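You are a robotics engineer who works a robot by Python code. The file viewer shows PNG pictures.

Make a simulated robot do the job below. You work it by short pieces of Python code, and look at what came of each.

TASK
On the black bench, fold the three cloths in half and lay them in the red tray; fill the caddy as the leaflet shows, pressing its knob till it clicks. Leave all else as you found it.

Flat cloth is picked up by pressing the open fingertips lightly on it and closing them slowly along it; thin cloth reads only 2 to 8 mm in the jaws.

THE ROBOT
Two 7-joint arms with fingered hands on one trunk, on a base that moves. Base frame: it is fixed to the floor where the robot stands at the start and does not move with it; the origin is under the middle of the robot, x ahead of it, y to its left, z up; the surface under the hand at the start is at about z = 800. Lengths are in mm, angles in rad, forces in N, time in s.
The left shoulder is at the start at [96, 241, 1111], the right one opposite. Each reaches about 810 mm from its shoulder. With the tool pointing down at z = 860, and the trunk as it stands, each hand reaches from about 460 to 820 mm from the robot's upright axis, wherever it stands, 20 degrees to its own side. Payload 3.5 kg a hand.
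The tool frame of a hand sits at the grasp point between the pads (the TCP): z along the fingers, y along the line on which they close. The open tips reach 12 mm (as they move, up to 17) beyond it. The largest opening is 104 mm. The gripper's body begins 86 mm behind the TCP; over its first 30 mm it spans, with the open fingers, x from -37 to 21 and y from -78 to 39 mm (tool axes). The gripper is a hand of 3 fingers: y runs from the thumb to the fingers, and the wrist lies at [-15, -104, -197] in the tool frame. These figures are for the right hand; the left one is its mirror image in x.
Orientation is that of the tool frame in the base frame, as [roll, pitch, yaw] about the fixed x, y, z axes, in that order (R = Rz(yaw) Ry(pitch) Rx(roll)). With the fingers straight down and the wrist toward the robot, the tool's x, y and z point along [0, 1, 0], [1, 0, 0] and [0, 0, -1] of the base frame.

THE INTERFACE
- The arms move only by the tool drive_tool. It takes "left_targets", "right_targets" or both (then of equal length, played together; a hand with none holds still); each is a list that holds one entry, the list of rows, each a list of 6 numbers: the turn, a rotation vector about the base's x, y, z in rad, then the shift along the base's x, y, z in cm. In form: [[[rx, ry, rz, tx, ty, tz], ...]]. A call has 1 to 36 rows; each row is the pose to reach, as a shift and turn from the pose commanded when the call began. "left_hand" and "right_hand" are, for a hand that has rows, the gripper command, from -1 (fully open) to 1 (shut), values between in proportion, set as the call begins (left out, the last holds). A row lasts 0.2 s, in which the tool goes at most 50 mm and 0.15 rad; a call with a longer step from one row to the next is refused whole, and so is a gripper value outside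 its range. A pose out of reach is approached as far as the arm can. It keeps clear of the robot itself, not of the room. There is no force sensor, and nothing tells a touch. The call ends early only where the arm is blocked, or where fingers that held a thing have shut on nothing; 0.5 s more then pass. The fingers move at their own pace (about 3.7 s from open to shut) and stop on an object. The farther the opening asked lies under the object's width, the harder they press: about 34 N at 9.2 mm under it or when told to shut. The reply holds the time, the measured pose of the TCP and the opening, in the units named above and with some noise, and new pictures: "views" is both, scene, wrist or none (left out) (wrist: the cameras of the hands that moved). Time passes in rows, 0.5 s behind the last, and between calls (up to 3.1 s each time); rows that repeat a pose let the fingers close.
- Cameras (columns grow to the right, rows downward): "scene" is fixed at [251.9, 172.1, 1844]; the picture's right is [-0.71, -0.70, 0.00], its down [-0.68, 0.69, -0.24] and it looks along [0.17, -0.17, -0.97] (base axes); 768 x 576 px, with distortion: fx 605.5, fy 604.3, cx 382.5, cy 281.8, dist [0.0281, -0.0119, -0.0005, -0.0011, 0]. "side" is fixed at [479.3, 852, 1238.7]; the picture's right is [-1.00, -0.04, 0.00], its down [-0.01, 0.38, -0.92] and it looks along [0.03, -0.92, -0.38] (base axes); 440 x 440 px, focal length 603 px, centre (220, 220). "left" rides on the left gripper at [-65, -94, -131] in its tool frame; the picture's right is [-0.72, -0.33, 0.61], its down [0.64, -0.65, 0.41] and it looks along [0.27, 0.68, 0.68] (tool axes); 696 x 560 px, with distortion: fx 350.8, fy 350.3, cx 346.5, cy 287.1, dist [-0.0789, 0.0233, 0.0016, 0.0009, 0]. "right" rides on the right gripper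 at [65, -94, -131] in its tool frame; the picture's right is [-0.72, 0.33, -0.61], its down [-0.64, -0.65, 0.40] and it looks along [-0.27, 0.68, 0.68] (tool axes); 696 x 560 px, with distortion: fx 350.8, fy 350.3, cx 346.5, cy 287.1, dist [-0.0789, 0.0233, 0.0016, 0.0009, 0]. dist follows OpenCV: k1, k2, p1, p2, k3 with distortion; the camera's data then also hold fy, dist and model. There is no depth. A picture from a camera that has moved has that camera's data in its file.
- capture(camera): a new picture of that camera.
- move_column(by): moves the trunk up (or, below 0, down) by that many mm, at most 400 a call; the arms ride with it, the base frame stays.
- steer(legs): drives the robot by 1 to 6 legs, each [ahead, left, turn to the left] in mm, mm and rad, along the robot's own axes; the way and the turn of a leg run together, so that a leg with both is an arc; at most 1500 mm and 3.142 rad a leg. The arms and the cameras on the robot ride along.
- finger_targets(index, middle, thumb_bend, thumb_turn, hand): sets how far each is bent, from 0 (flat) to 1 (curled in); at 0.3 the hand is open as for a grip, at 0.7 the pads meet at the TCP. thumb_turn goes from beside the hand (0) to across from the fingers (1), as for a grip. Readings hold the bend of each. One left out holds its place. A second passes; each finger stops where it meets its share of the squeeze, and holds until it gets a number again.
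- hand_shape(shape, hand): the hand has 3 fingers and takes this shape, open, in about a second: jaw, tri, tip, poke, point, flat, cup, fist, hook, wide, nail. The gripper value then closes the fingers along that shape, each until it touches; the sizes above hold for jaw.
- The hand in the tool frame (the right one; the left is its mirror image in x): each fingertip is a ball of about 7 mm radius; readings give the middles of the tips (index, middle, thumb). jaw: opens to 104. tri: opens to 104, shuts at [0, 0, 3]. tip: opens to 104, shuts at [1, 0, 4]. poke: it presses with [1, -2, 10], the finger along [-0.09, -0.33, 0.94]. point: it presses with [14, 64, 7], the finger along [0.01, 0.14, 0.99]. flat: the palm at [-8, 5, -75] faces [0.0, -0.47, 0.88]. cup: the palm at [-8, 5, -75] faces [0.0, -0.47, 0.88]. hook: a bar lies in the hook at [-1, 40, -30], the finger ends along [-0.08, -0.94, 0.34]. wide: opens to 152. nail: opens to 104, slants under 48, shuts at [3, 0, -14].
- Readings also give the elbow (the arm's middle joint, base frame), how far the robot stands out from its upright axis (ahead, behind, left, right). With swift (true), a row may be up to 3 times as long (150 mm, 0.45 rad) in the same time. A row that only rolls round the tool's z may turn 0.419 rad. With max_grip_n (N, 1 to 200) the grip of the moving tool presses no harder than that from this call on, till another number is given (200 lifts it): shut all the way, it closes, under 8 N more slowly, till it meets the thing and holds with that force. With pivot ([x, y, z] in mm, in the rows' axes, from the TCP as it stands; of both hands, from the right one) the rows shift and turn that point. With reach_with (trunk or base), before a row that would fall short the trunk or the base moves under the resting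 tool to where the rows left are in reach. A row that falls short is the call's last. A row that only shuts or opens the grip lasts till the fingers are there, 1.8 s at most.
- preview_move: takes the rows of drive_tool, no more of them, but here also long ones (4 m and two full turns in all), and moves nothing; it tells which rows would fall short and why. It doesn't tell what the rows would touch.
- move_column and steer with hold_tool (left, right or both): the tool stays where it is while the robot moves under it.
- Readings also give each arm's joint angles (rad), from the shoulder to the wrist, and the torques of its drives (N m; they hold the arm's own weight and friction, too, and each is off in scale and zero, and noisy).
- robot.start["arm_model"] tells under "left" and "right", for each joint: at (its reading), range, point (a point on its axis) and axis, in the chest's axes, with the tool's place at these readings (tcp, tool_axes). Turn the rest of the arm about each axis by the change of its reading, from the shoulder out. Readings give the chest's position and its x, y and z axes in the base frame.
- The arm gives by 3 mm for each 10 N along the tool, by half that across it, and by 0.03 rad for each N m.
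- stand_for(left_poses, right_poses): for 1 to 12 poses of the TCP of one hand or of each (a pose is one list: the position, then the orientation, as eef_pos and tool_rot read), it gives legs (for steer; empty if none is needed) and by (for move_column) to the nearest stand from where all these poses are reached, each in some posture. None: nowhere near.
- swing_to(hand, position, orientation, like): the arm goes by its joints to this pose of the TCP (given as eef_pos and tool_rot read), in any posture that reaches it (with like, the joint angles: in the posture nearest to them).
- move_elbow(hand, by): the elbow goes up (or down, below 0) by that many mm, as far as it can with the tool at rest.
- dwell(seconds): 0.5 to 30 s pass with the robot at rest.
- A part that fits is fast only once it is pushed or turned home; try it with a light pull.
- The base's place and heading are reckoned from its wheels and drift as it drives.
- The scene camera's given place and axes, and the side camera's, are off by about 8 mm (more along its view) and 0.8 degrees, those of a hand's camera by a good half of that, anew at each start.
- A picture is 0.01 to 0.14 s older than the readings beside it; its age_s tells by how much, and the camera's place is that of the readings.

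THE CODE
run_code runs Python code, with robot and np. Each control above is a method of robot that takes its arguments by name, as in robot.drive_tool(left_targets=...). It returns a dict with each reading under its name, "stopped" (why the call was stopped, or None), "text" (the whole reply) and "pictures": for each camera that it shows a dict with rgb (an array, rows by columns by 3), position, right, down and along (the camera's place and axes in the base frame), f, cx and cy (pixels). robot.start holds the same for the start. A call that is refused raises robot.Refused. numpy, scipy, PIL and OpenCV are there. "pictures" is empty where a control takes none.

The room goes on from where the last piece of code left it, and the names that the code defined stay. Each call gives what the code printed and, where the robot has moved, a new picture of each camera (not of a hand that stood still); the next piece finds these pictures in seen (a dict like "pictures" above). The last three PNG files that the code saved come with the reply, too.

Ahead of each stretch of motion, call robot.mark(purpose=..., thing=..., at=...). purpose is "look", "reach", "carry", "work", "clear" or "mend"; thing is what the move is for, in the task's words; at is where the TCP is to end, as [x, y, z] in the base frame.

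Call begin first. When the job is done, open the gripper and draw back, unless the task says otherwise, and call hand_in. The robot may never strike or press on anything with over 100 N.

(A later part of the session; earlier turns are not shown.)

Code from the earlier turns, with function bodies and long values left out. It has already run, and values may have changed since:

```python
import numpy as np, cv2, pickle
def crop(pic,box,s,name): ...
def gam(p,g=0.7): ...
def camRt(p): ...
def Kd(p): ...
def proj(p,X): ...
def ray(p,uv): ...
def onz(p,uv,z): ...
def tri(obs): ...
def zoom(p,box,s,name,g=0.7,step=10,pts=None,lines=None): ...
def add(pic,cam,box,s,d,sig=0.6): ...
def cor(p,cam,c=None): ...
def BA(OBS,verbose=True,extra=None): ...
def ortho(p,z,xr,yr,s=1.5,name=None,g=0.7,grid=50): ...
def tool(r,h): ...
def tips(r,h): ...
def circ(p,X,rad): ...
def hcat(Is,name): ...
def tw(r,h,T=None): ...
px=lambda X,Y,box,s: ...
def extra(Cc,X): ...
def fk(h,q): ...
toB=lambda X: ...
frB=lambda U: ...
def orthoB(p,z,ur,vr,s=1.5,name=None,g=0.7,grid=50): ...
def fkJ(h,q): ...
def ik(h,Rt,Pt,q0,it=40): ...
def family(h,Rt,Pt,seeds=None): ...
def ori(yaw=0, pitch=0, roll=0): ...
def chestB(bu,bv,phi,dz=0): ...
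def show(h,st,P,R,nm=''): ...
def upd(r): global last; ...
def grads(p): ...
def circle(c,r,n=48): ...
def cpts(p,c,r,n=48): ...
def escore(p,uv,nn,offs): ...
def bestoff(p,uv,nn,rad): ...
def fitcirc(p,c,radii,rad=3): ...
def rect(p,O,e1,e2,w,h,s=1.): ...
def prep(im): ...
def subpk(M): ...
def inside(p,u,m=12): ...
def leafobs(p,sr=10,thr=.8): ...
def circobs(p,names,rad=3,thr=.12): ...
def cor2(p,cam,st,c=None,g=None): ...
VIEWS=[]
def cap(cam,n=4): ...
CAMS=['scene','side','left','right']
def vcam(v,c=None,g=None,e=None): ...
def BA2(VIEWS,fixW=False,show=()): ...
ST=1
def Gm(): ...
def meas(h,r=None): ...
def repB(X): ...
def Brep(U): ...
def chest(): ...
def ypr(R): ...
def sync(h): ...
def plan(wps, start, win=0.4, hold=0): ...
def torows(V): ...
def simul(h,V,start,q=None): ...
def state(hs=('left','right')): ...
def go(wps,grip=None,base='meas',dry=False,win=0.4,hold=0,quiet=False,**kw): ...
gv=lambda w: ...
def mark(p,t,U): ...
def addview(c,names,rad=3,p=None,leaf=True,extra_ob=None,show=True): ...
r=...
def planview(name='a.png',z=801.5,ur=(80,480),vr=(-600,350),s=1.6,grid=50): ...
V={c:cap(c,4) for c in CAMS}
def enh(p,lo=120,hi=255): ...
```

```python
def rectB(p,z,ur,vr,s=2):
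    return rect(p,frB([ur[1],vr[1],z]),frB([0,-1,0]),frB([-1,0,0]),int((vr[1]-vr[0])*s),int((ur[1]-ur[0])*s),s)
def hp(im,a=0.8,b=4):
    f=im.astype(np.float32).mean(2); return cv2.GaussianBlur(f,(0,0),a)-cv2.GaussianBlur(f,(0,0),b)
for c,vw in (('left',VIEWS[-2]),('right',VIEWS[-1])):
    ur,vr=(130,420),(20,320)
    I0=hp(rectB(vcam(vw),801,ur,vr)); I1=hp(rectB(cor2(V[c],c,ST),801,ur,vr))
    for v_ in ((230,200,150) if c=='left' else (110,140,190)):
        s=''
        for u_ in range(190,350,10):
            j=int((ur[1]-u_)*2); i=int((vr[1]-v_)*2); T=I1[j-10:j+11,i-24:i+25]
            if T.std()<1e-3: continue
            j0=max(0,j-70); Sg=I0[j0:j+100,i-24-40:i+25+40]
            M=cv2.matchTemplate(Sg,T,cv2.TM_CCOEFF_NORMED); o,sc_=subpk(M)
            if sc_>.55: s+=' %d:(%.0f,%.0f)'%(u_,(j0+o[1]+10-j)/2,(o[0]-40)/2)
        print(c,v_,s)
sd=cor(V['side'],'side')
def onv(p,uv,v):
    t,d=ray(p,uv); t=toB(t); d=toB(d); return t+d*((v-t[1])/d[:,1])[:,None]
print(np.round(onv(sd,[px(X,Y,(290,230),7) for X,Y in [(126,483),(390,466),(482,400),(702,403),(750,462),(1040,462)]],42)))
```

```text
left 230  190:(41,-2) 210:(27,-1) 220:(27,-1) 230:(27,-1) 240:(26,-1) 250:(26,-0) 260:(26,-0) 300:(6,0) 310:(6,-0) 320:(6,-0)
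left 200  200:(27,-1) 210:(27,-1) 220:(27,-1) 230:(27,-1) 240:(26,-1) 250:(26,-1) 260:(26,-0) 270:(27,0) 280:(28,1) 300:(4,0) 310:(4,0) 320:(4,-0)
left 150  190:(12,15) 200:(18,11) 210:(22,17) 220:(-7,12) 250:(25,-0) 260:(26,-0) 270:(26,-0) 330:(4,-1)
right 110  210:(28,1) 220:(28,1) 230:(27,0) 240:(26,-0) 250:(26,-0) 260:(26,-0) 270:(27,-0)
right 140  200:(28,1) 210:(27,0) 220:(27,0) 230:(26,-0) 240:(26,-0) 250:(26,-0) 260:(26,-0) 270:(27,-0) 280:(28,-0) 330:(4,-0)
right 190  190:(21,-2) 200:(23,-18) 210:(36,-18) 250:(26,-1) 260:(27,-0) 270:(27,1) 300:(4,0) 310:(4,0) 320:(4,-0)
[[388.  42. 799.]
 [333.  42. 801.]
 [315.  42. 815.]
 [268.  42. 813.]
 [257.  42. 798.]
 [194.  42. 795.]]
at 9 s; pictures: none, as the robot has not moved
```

```python
mark('mend','white cloth',(290,265,812))
r=go([({'left':((278,265,828),ori()),'right':((275,77,828),ori())},50),({'left':((290,265,828),ori()),'right':((285.5,77,828),ori())},30,0.7),({'left':((290,265,811.9),ori()),'right':((285.5,77,811.9),ori())},30)],grip={'left':gv(58),'right':gv(56)})
REFC={'left':VIEWS[-2],'right':VIEWS[-1]}
def track(c,vs,us,ur=(130,420),vr=(20,320),ref=None):
    I0=hp(rectB(vcam(ref or REFC[c]),801,ur,vr)); I1=hp(rectB(cor2(cap(c,4),c,ST),801,ur,vr)); I0=np.pad(I0,120)
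    for v_ in vs:
        s=''
        for u_ in us:
            j=int((ur[1]-u_)*2); i=int((vr[1]-v_)*2); T=I1[j-10:j+11,i-24:i+25]
            if T.std()<1e-3: continue
            M=cv2.matchTemplate(I0[j+120-120:j+120+131,i+120-44:i+120+45],T,cv2.TM_CCOEFF_NORMED); o,sc_=subpk(M)
            if sc_>.6: s+=' %d:(%.0f,%.0f)'%(u_,(o[1]-110)/2,(o[0]-20)/2)
        print(c,v_,s)
track('left',(230,200),range(190,370,10)); track('right',(110,140),range(190,370,10))
p=planview(ur=(100,440),vr=(0,340),s=2.5,grid=25)
zoom(cap('side'),(290,230,440,410),5,'b.png',g=1,step=0)
```

```text
t 11.0
left P[290.  265.3 812.5] ypr[ 0.1  0.2 -0. ] w58.3 elbow[  30.  512. 1025.] q[ 0.96  1.2  -1.03  2.24  0.62 -1.26  1.18] tq[ 6.7  3.8  5.5  1.8 -0.3  0.2  0.2] err[-0.   0.3  0.6]
   tips [[-5.4, 35.7, 4.1], [10.9, 37.1, 3.8], [-0.5, -37.3, 3.1]] [0.48, 0.48, 0.48, 1.0]
right P[285.5  77.6 812.6] ypr[ 0.3  0.3 -0.1] w56.2 elbow[ 136. -214. 1016.] q[ 1.46 -0.04 -1.58  1.57  0.6  -1.53  1.51] tq[10.5 -1.2  4.1  0.8 -0.1 -0.3  0.2] err[-0.   0.6  0.7]
   tips [[6.2, 34.6, 4.4], [-10.7, 34.9, 3.9], [0.5, -35.6, 2.2]] [0.48, 0.48, 0.48, 1.0]
left 230  190:(40,-6) 210:(23,-3) 220:(23,-2) 230:(23,-2) 240:(22,-2) 250:(22,-1) 260:(22,-1) 300:(7,0) 310:(7,-0) 320:(7,-0) 330:(8,-0) 360:(-6,-1)
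left 200  190:(16,3) 200:(24,-2) 210:(23,-2) 220:(23,-2) 230:(23,-2) 240:(23,-1) 250:(23,-1) 260:(23,-1) 270:(24,-0) 300:(9,1) 320:(6,-0) 360:(-5,-1)
right 110  190:(19,-5) 210:(26,0) 220:(25,0) 230:(25,-0) 240:(24,-1) 250:(24,-1) 260:(24,-0) 270:(25,-0) 280:(26,-2) 360:(-5,-1)
right 140  200:(25,-1) 210:(24,-1) 220:(24,-1) 230:(24,-1) 240:(23,-1) 250:(23,-1) 260:(24,-0) 270:(24,-0) 280:(26,-1) 300:(14,0) 330:(4,-1) 360:(-4,-1)
at 11 s; pictures: scene, right, left, side, a.png, b.png
```

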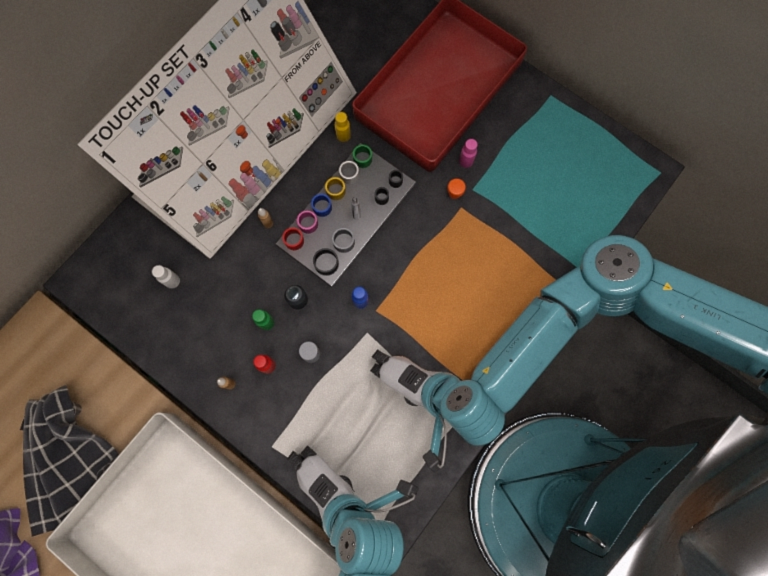

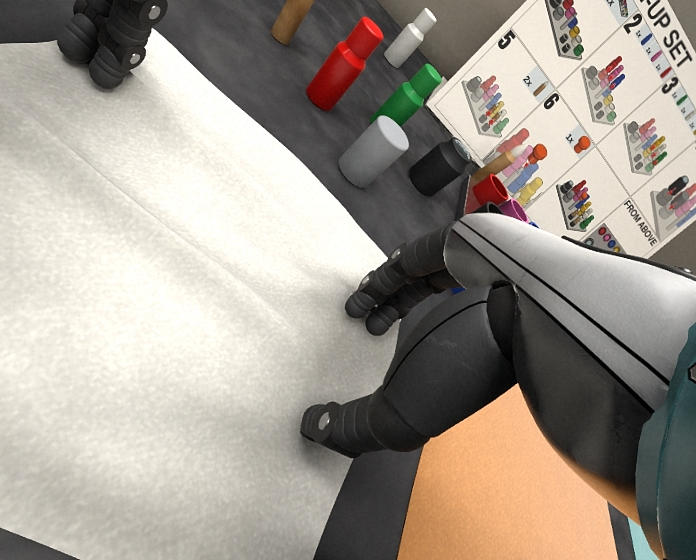

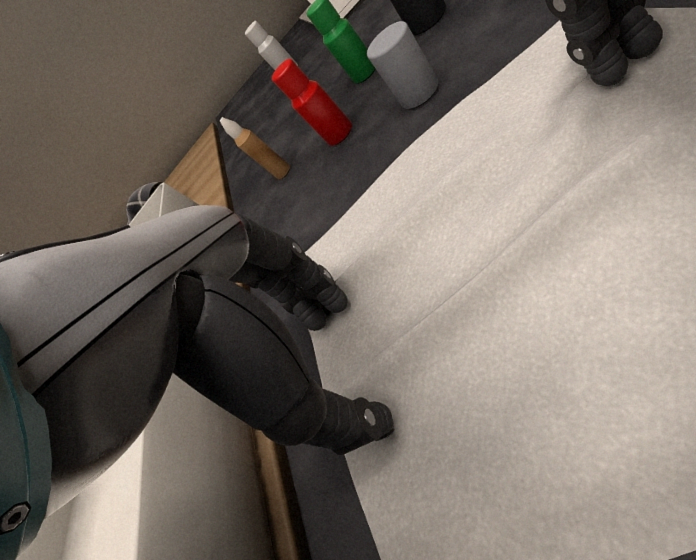

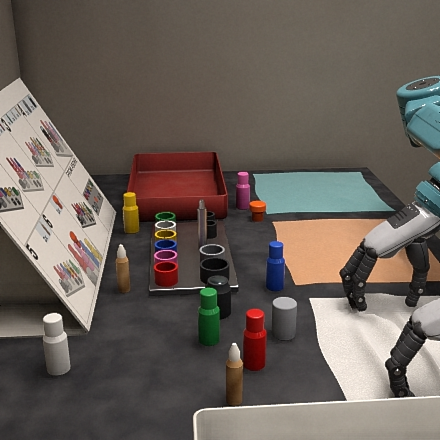

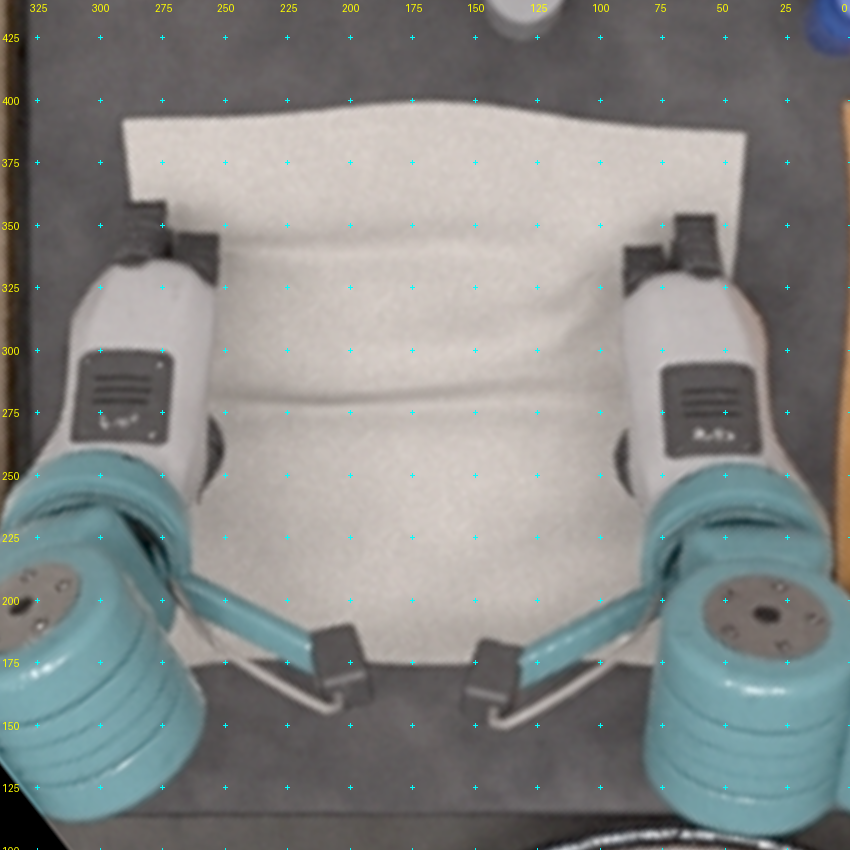

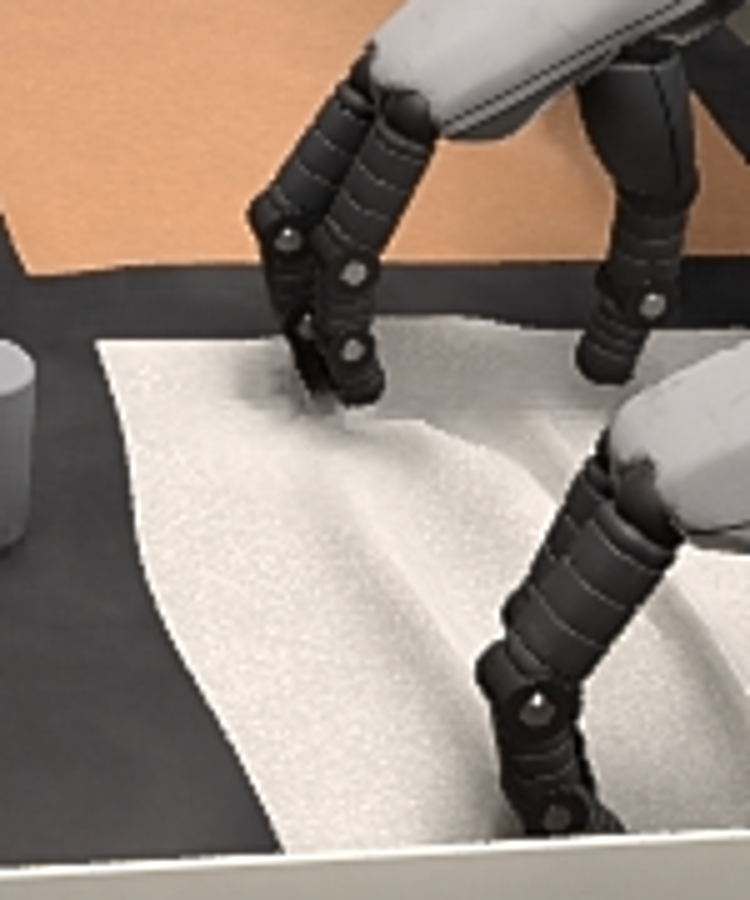

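```python
mark('work','white cloth',(290,265,812))
r=go([({'left':((290,265,811.9),ori()),'right':((285.5,77,811.9),ori())},30,0.4)],base='cmd',grip={'left':gv(30),'right':gv(30)},hold=1)
track('left',(230,200),range(190,370,10)); track('right',(110,140),range(190,370,10))
p=planview(ur=(100,440),vr=(0,340),s=2.5,grid=25)
zoom(cap('side'),(290,230,440,410),5,'b.png',g=1,step=0)
```

```text
STOPPED stopped in row 3 (left hand): the held thing left the tool; the commanded pose is now the measured one
t 12.9
left P[289.5 264.8 813.1] ypr[0.1 0.  0. ] w30.4 elbow[  30.  512. 1025.] q[ 0.96  1.2  -1.03  2.24  0.62 -1.27  1.18] tq[ 7.5  4.4  6.4  1.9 -0.5  0.3  0.2] err[-0.5 -0.2  1.2]
   tips [[-5.4, 23.0, 4.6], [11.2, 23.1, 3.4], [0.1, -25.8, 4.4]] [0.57, 0.58, 0.58, 1.0]
right P[285.3  77.1 811.3] ypr[ 0.2 -0.   0. ] w15.0 elbow[ 136. -214. 1016.] q[ 1.46 -0.04 -1.58  1.57  0.6  -1.53  1.51] tq[11.9 -1.4  4.9  0.7 -0.4 -0.2  0.2] err[-0.2  0.1 -0.6]
   tips [[4.7, 9.7, 1.8], [-10.7, 12.8, 3.1], [1.1, -7.8, -0.4]] [0.7, 0.67, 0.65, 1.0]
left 230  190:(46,-4) 300:(-6,1) 310:(-6,2) 360:(-8,1)
left 200  210:(34,-6) 230:(34,-4) 260:(33,-0) 270:(33,1) 310:(-4,2) 360:(-10,3)
right 110  190:(36,-9) 340:(4,1) 360:(-7,4)
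right 140  200:(33,4) 280:(39,1) 360:(-8,4)
at 14 s; pictures: scene, right, left, side, a.png, b.png
```

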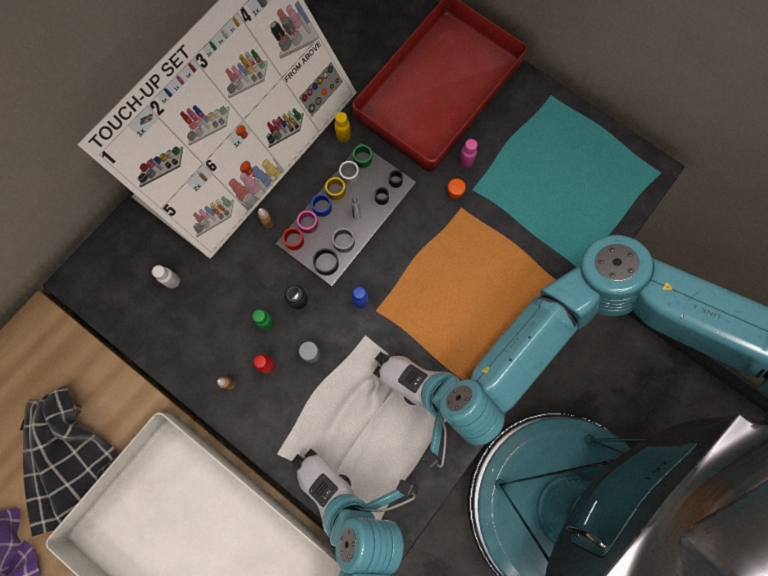

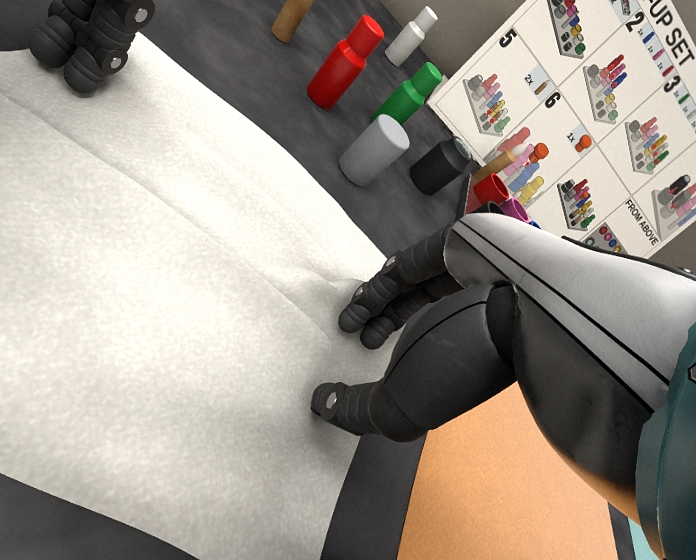

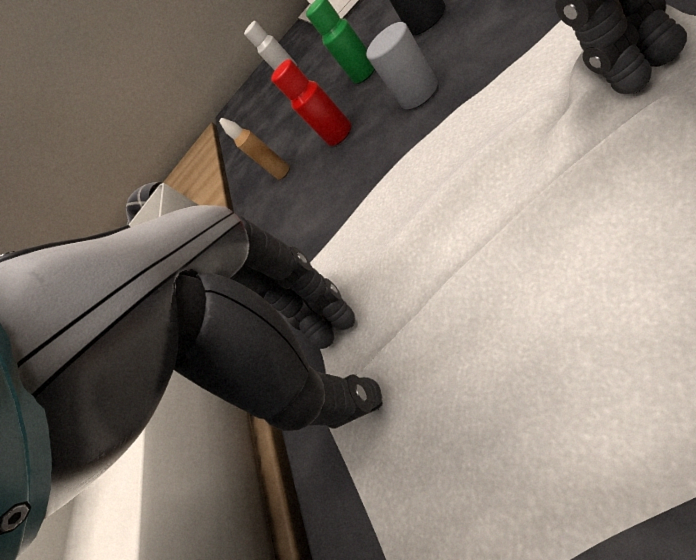

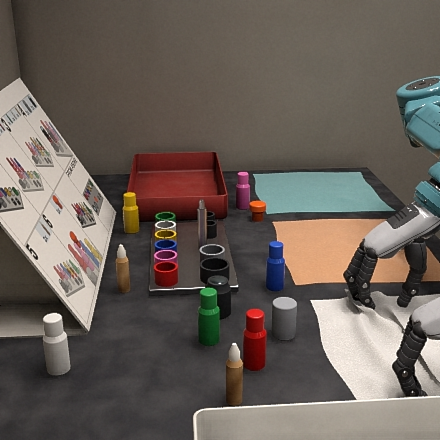

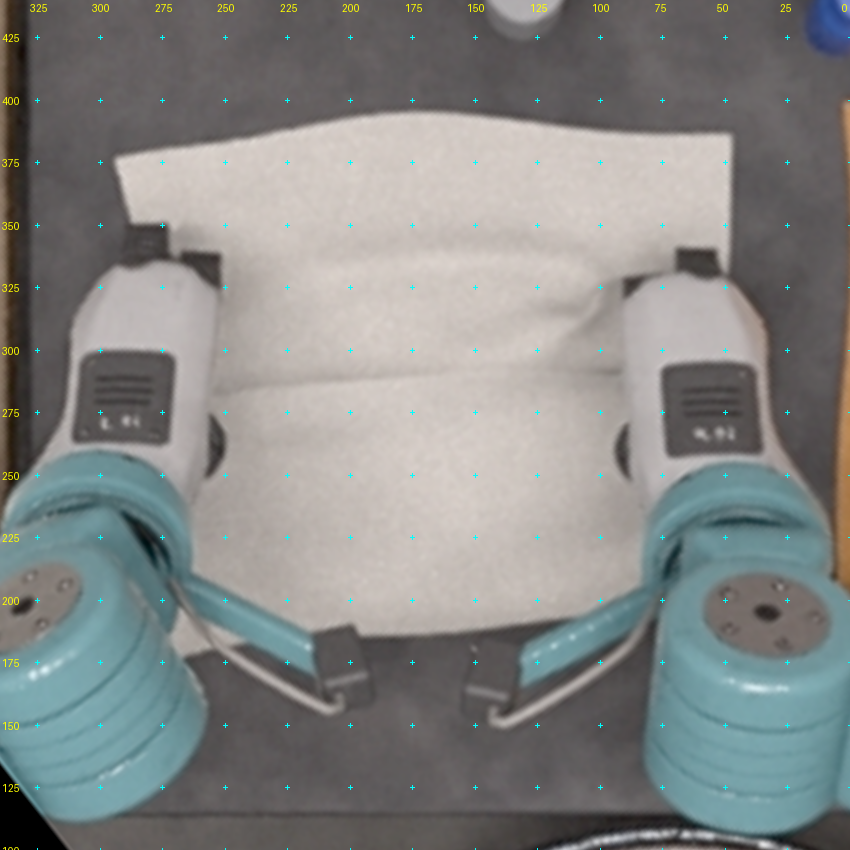

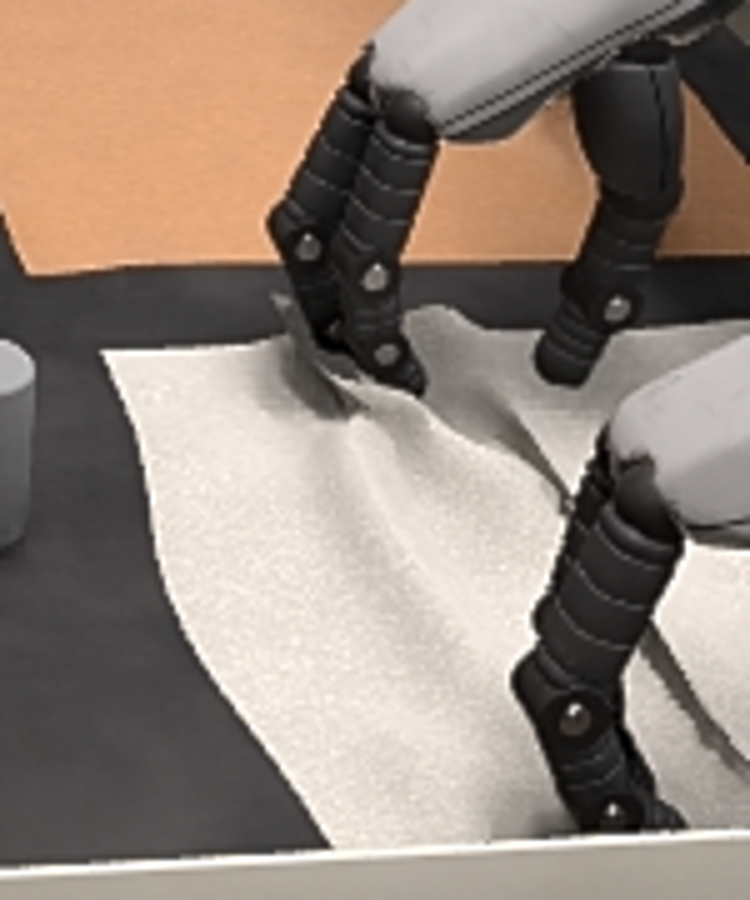

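```python
mark('work','white cloth',(290,265,812))
r=go([({'left':((290,265,811.7),ori()),'right':((285.5,77,811.7),ori())},30,0.4)],grip={'left':1,'right':1},hold=5)
p=planview(ur=(100,440),vr=(0,340),s=2.5,grid=25)
zoom(cap('side'),(290,230,440,410),5,'b.png',g=1,step=0)
```

```text
t 20.7
left P[290.1 265.1 812.4] ypr[ 0.1  0.  -0.1] w0.0 elbow[  30.  512. 1025.] q[ 0.96  1.2  -1.03  2.24  0.62 -1.27  1.18] tq[ 6.8  4.1  5.4  1.5 -0.2  0.2  0.1] err[0.1 0.1 0.7]
   tips [[-6.1, -1.1, 3.1], [11.2, -1.4, 3.1], [2.0, -0.5, 2.6]] [0.71, 0.72, 0.7, 1.0]
right P[285.1  77.2 812.4] ypr[ 0.3 -0.  -0.1] w31.3 elbow[ 136. -214. 1016.] q[ 1.46 -0.04 -1.58  1.57  0.6  -1.53  1.51] tq[11.2 -1.4  4.3  0.5 -0.2 -0.3  0.2] err[-0.4  0.2  0.7]
   tips [[5.6, 21.3, 4.3], [-11.3, 22.0, 4.1], [-0.1, -23.4, 2.6]] [0.58, 0.59, 0.57, 1.0]
at 21 s; pictures: scene, left, side, a.png, b.png
```

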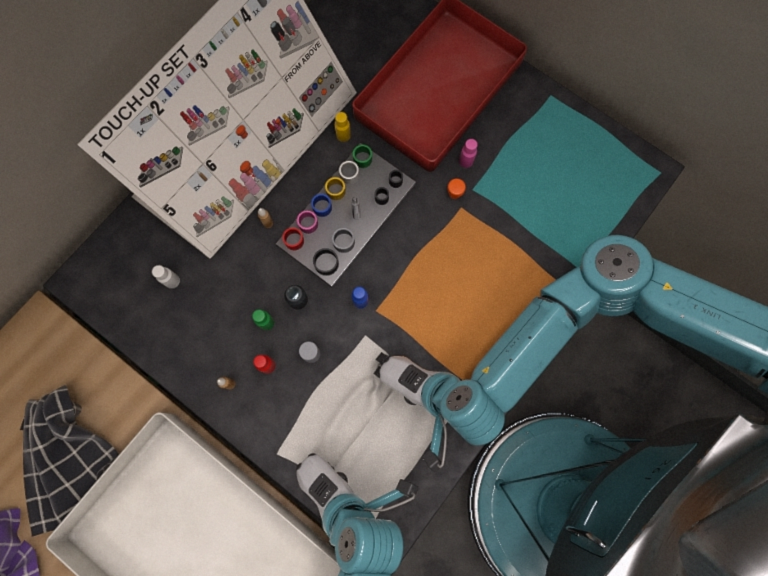

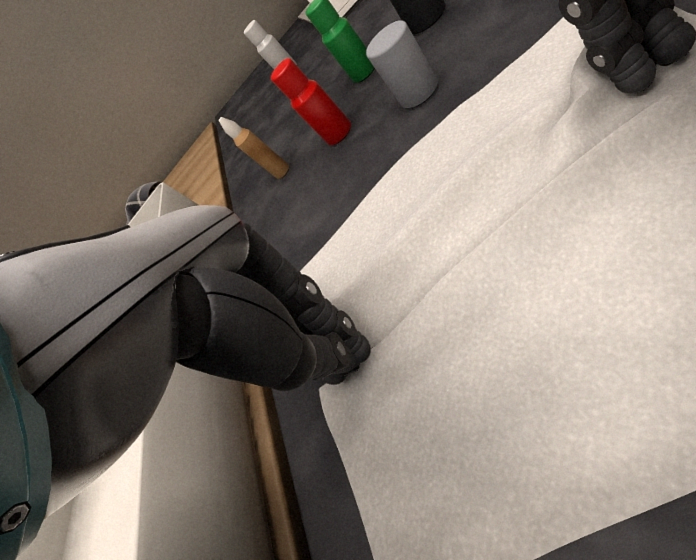

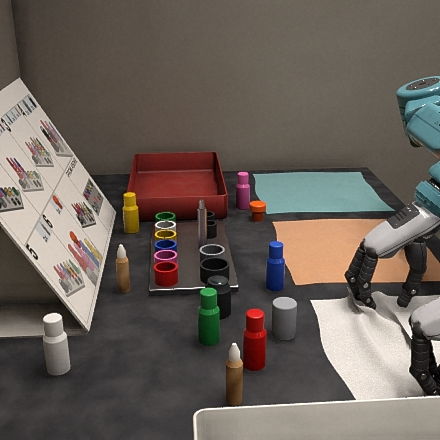

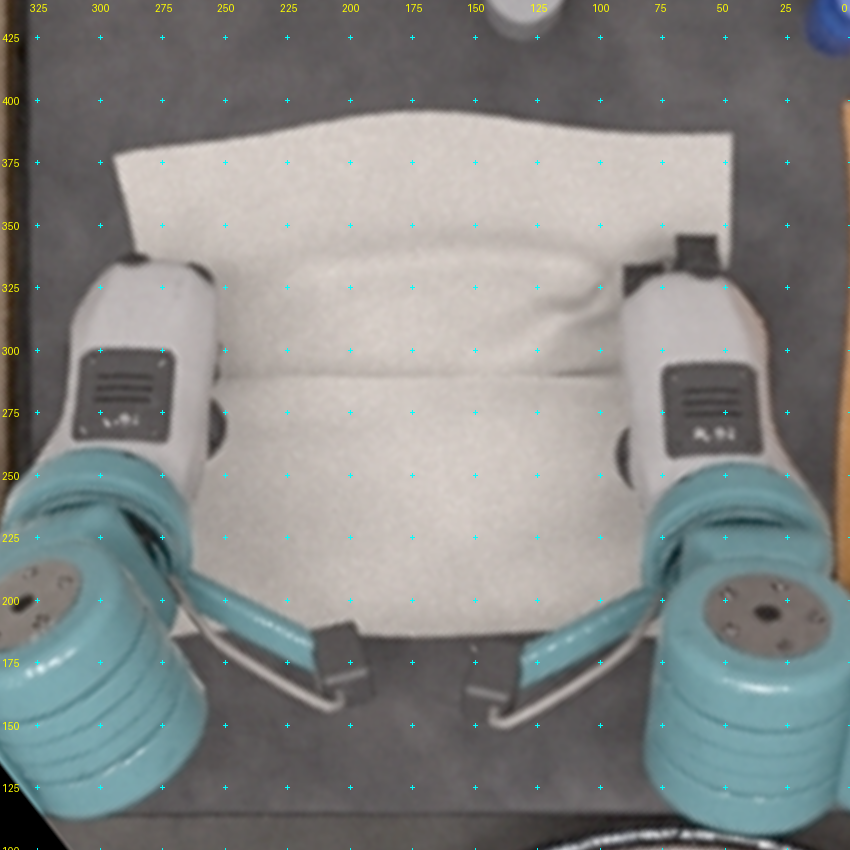

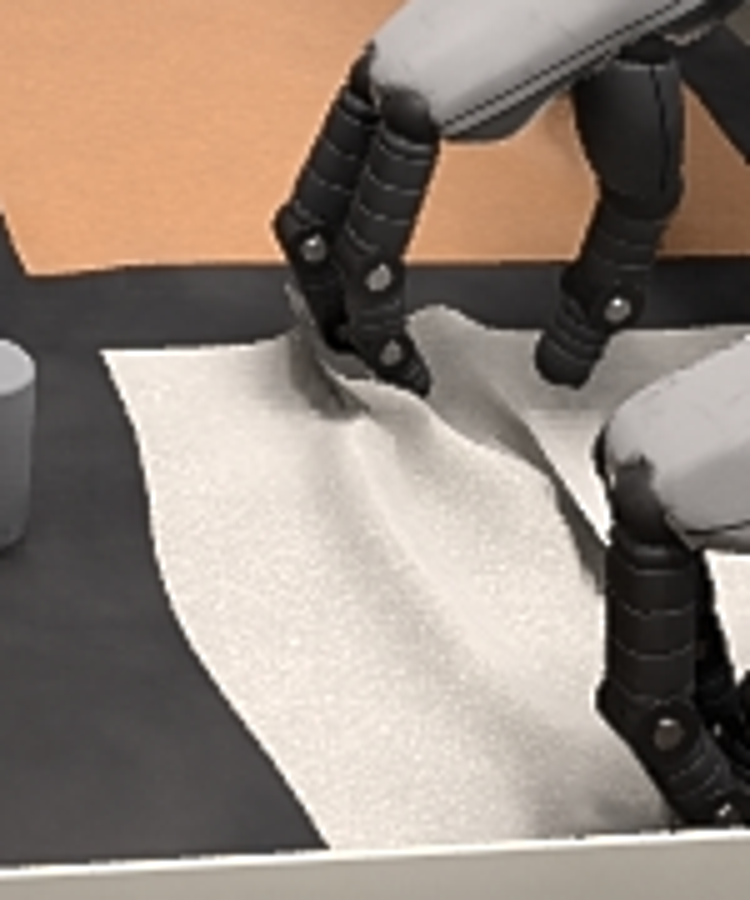

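```python
print(r['text'])
V={c:cap(c,4) for c in ('left','right')}
hcat([zoom(V['left'],(230,220,470,460),3.3,None,g=.8,step=0),zoom(V['right'],(220,220,460,460),3.3,None,g=.8,step=0)],'a.png')
hcat([zoom(V['left'],(500,0,696,200),3.8,None,g=1,step=0),zoom(V['right'],(0,0,196,200),3.8,None,g=1,step=0)],'b.png')
```

```text
time_s: 20.7
left_eef_pos: [266.2, 294.5, 812.4]
left_tool_rot: [-3.142, -0.002, 1.681]
left_grip_width: 0.0
left_shape: jaw
left_bend: [0.71, 0.72, 0.7, 1.0]
left_fingertips: [[-6.1, -1.1, 3.1], [11.2, -1.4, 3.1], [2.0, -0.5, 2.6]]
left_joint angles: [0.963, 1.197, -1.031, 2.241, 0.621, -1.269, 1.175]
left_joint torques: [6.76, 4.1, 5.35, 1.46, -0.19, 0.15, 0.11]
left_elbow: [-19.0, 512.0, 1025.0]
right_eef_pos: [281.7, 107.2, 812.4]
right_tool_rot: [3.142, -0.002, 1.686]
right_grip_width: 31.3
right_shape: jaw
right_bend: [0.58, 0.59, 0.57, 1.0]
right_fingertips: [[5.6, 21.3, 4.3], [-11.3, 22.0, 4.1], [-0.1, -23.4, 2.6]]
right_joint angles: [1.461, -0.044, -1.578, 1.571, 0.604, -1.534, 1.511]
right_joint torques: [11.17, -1.41, 4.31, 0.48, -0.22, -0.33, 0.15]
right_elbow: [165.0, -199.0, 1016.0]
left joints allow a turn about the tool's z of: [3.84, -1.92]
right joints allow a turn about the tool's z of: [0.873, -2.269]
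trunk travel left (down, up): [-210.0, 544.0]
robot x, y, heading: [-213.9, -3.0, 0.005]
stands out: [560.0, 240.0, 580.0, 300.0]
chest position: [-139.8, -1.0, 1115.9]
chest axes: [[0.9776, 0.0009, -0.2105], [-0.0009, 1.0, 0.0002], [0.2105, 0.0, 0.9776]]
at 21 s; pictures: a.png, b.png
```

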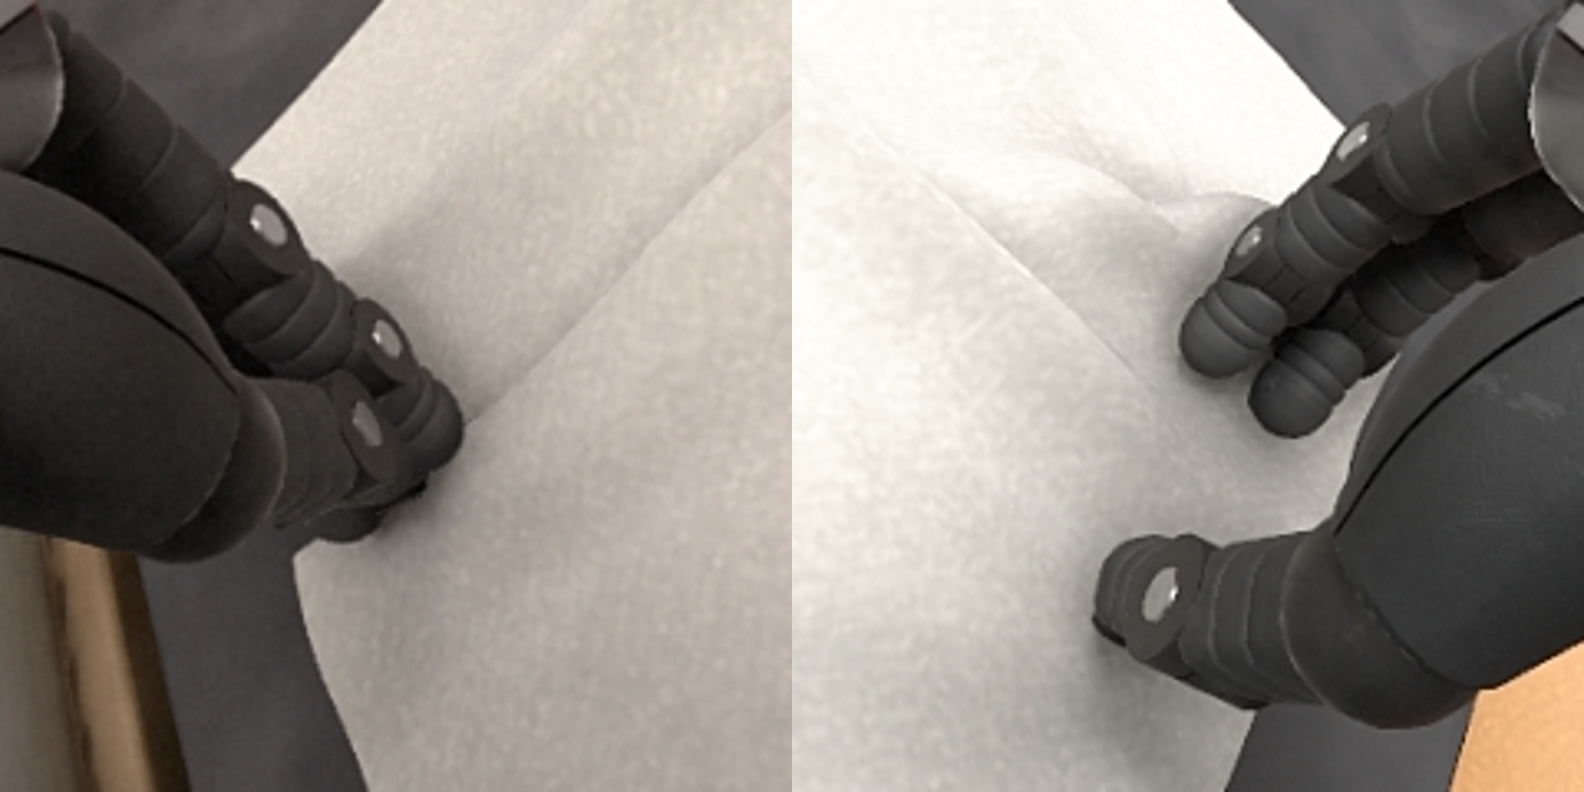

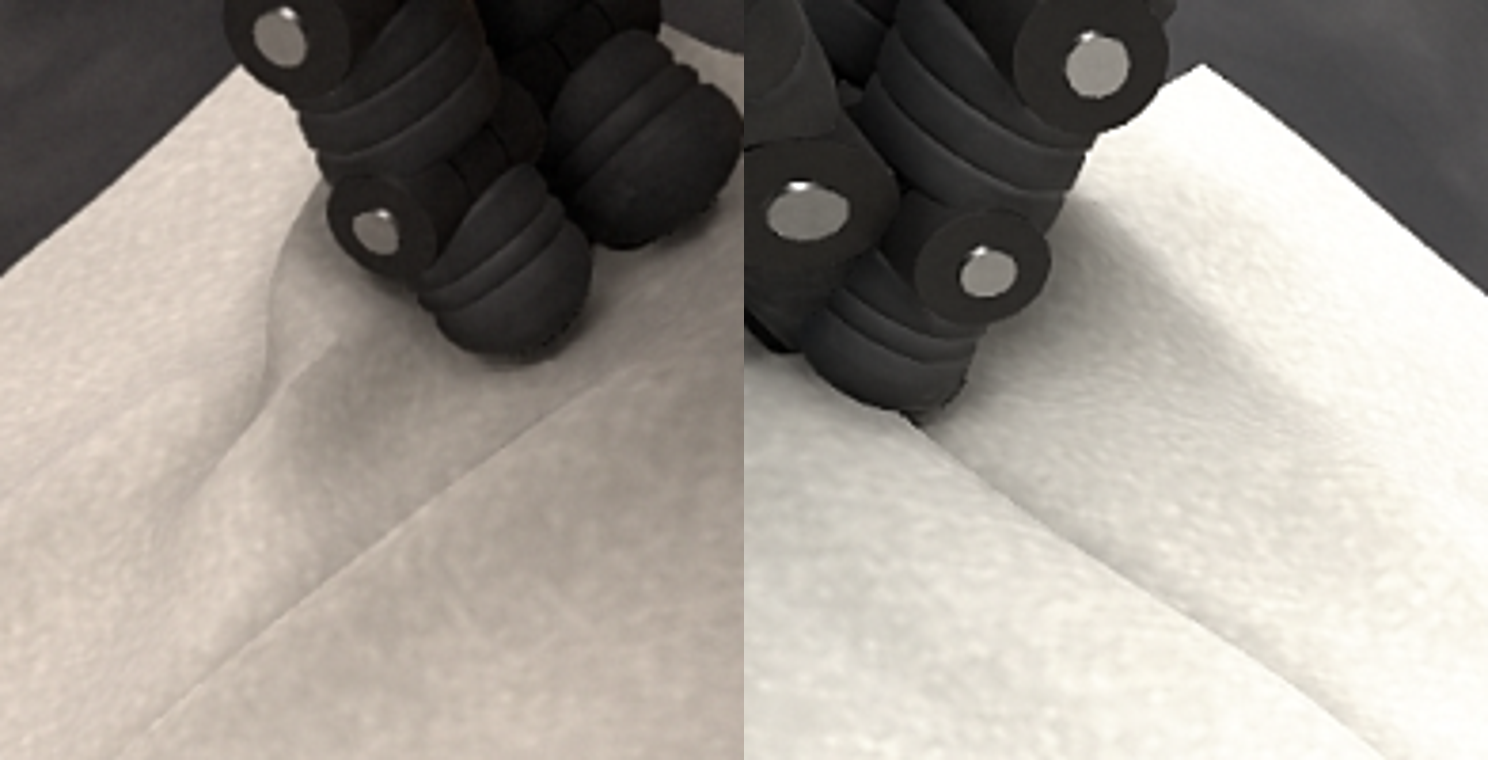

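```python
mark('work','white cloth',(285.5,77,813))
r=go([({'right':((285.5,77,812.9),ori())},30,0.2)],base='cmd',grip={'right':1},hold=1)
state(['left'])
V={c:cap(c,4) for c in ('left','right')}
hcat([zoom(V['left'],(500,0,696,200),3.8,None,g=1,step=0),zoom(V['right'],(220,220,460,460),3.3,None,g=.8,step=0)],'a.png')
zoom(cap('side'),(290,230,440,410),5,'b.png',g=1,step=0)
```

```text
t 21.9
right P[285.3  77.4 812.7] ypr[ 0.2 -0.  -0.1] w30.4 elbow[ 136. -214. 1017.] q[ 1.46 -0.04 -1.58  1.57  0.61 -1.53  1.51] tq[12.3 -1.8  5.   0.5 -0.4 -0.1  0.1] err[-0.2  0.4 -0.2]
   tips [[5.6, 21.3, 4.3], [-11.3, 22.0, 4.1], [0.2, -23.0, 2.8]] [0.58, 0.59, 0.58, 1.0]
left P[290.2 265.1 812.4] ypr[ 0.1  0.  -0.1] w0.0 elbow[  30.  512. 1025.] q[ 0.96  1.2  -1.03  2.24  0.62 -1.27  1.18] tq[ 6.9  4.   5.5  1.3 -0.2  0.2  0.1] err[0.2 0.1 0.7]
   tips [[-6.1, -1.1, 3.1], [11.2, -1.4, 3.1], [2.0, -0.5, 2.6]] [0.71, 0.72, 0.7, 1.0]
at 22 s; pictures: scene, side, a.png, b.png
```

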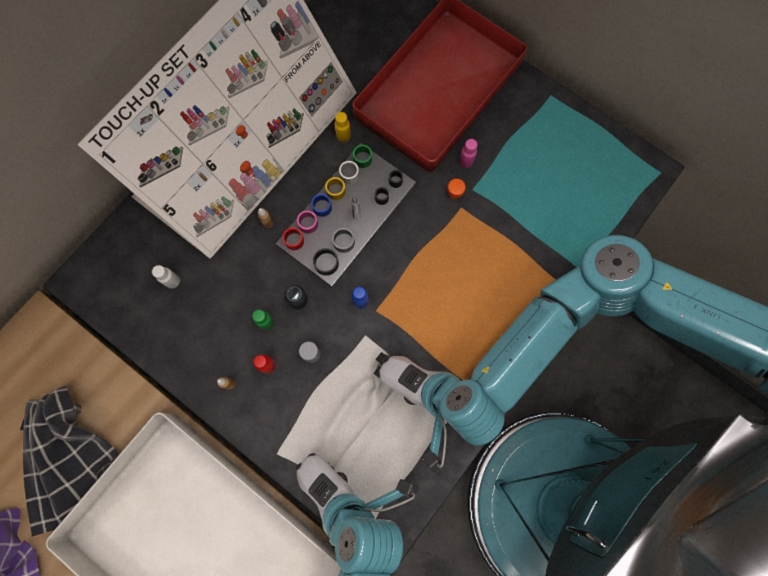

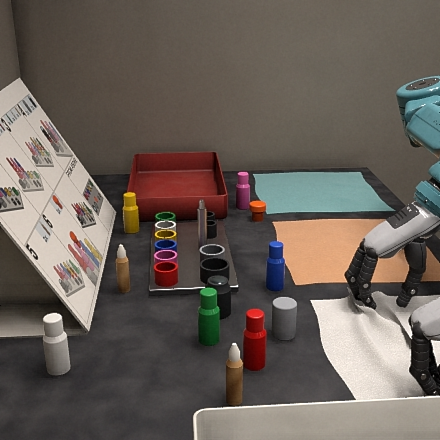

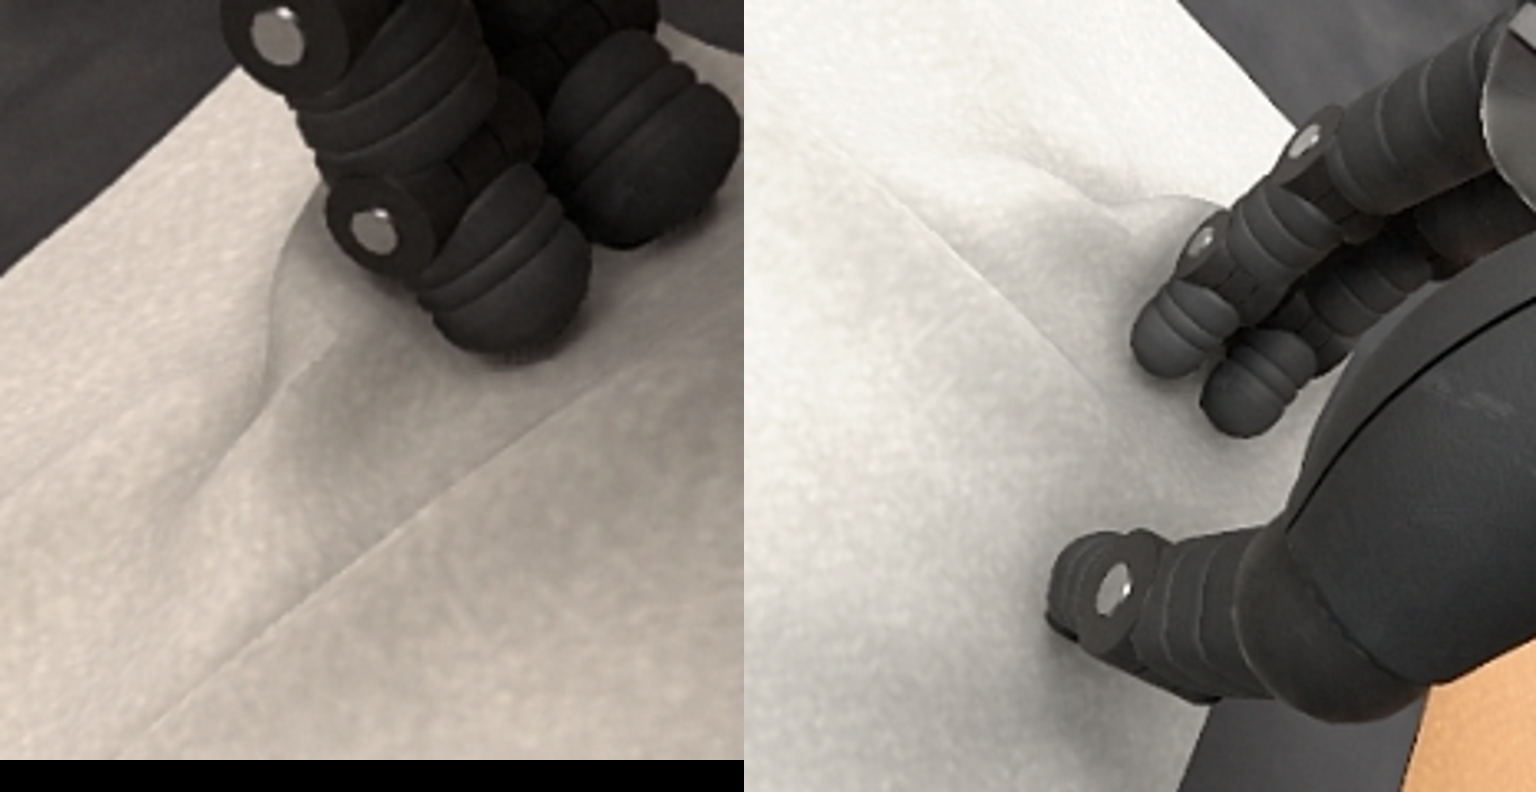

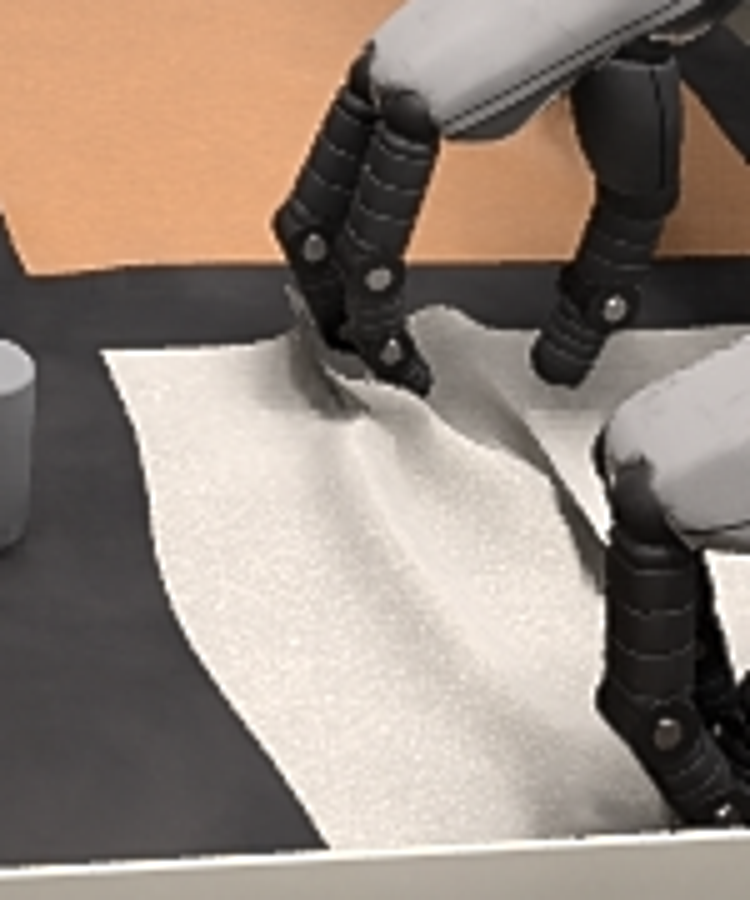

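```python
mark('work','white cloth',(285.5,77,813))
r=upd(robot.finger_targets(index=.72,middle=.72,thumb_bend=.72,hand='right')); print(r['stopped'],r['time_s']); state(['right'])
V={c:cap(c,4) for c in ('left','right')}
hcat([zoom(V['left'],(500,0,696,200),3.8,None,g=1,step=0),zoom(V['right'],(220,220,460,460),3.3,None,g=.8,step=0)],'a.png')
zoom(cap('side'),(290,230,440,410),5,'b.png',g=1,step=0)
```

```text
None 22.8
right P[285.3  77.8 813.7] ypr[ 0.3  0.1 -0.1] w0.1 elbow[ 136. -214. 1017.] q[ 1.46 -0.04 -1.57  1.57  0.61 -1.53  1.51] tq[11.4 -1.1  4.3  0.5 -0.2 -0.3  0.1] err[-0.2  0.8  0.8]
   tips [[7.2, 7.4, 3.1], [-11.0, 4.7, 0.8], [1.7, -6.9, 3.4]] [0.7, 0.72, 0.71, 1.0]
at 23 s; pictures: scene, right, side, a.png, b.png
```

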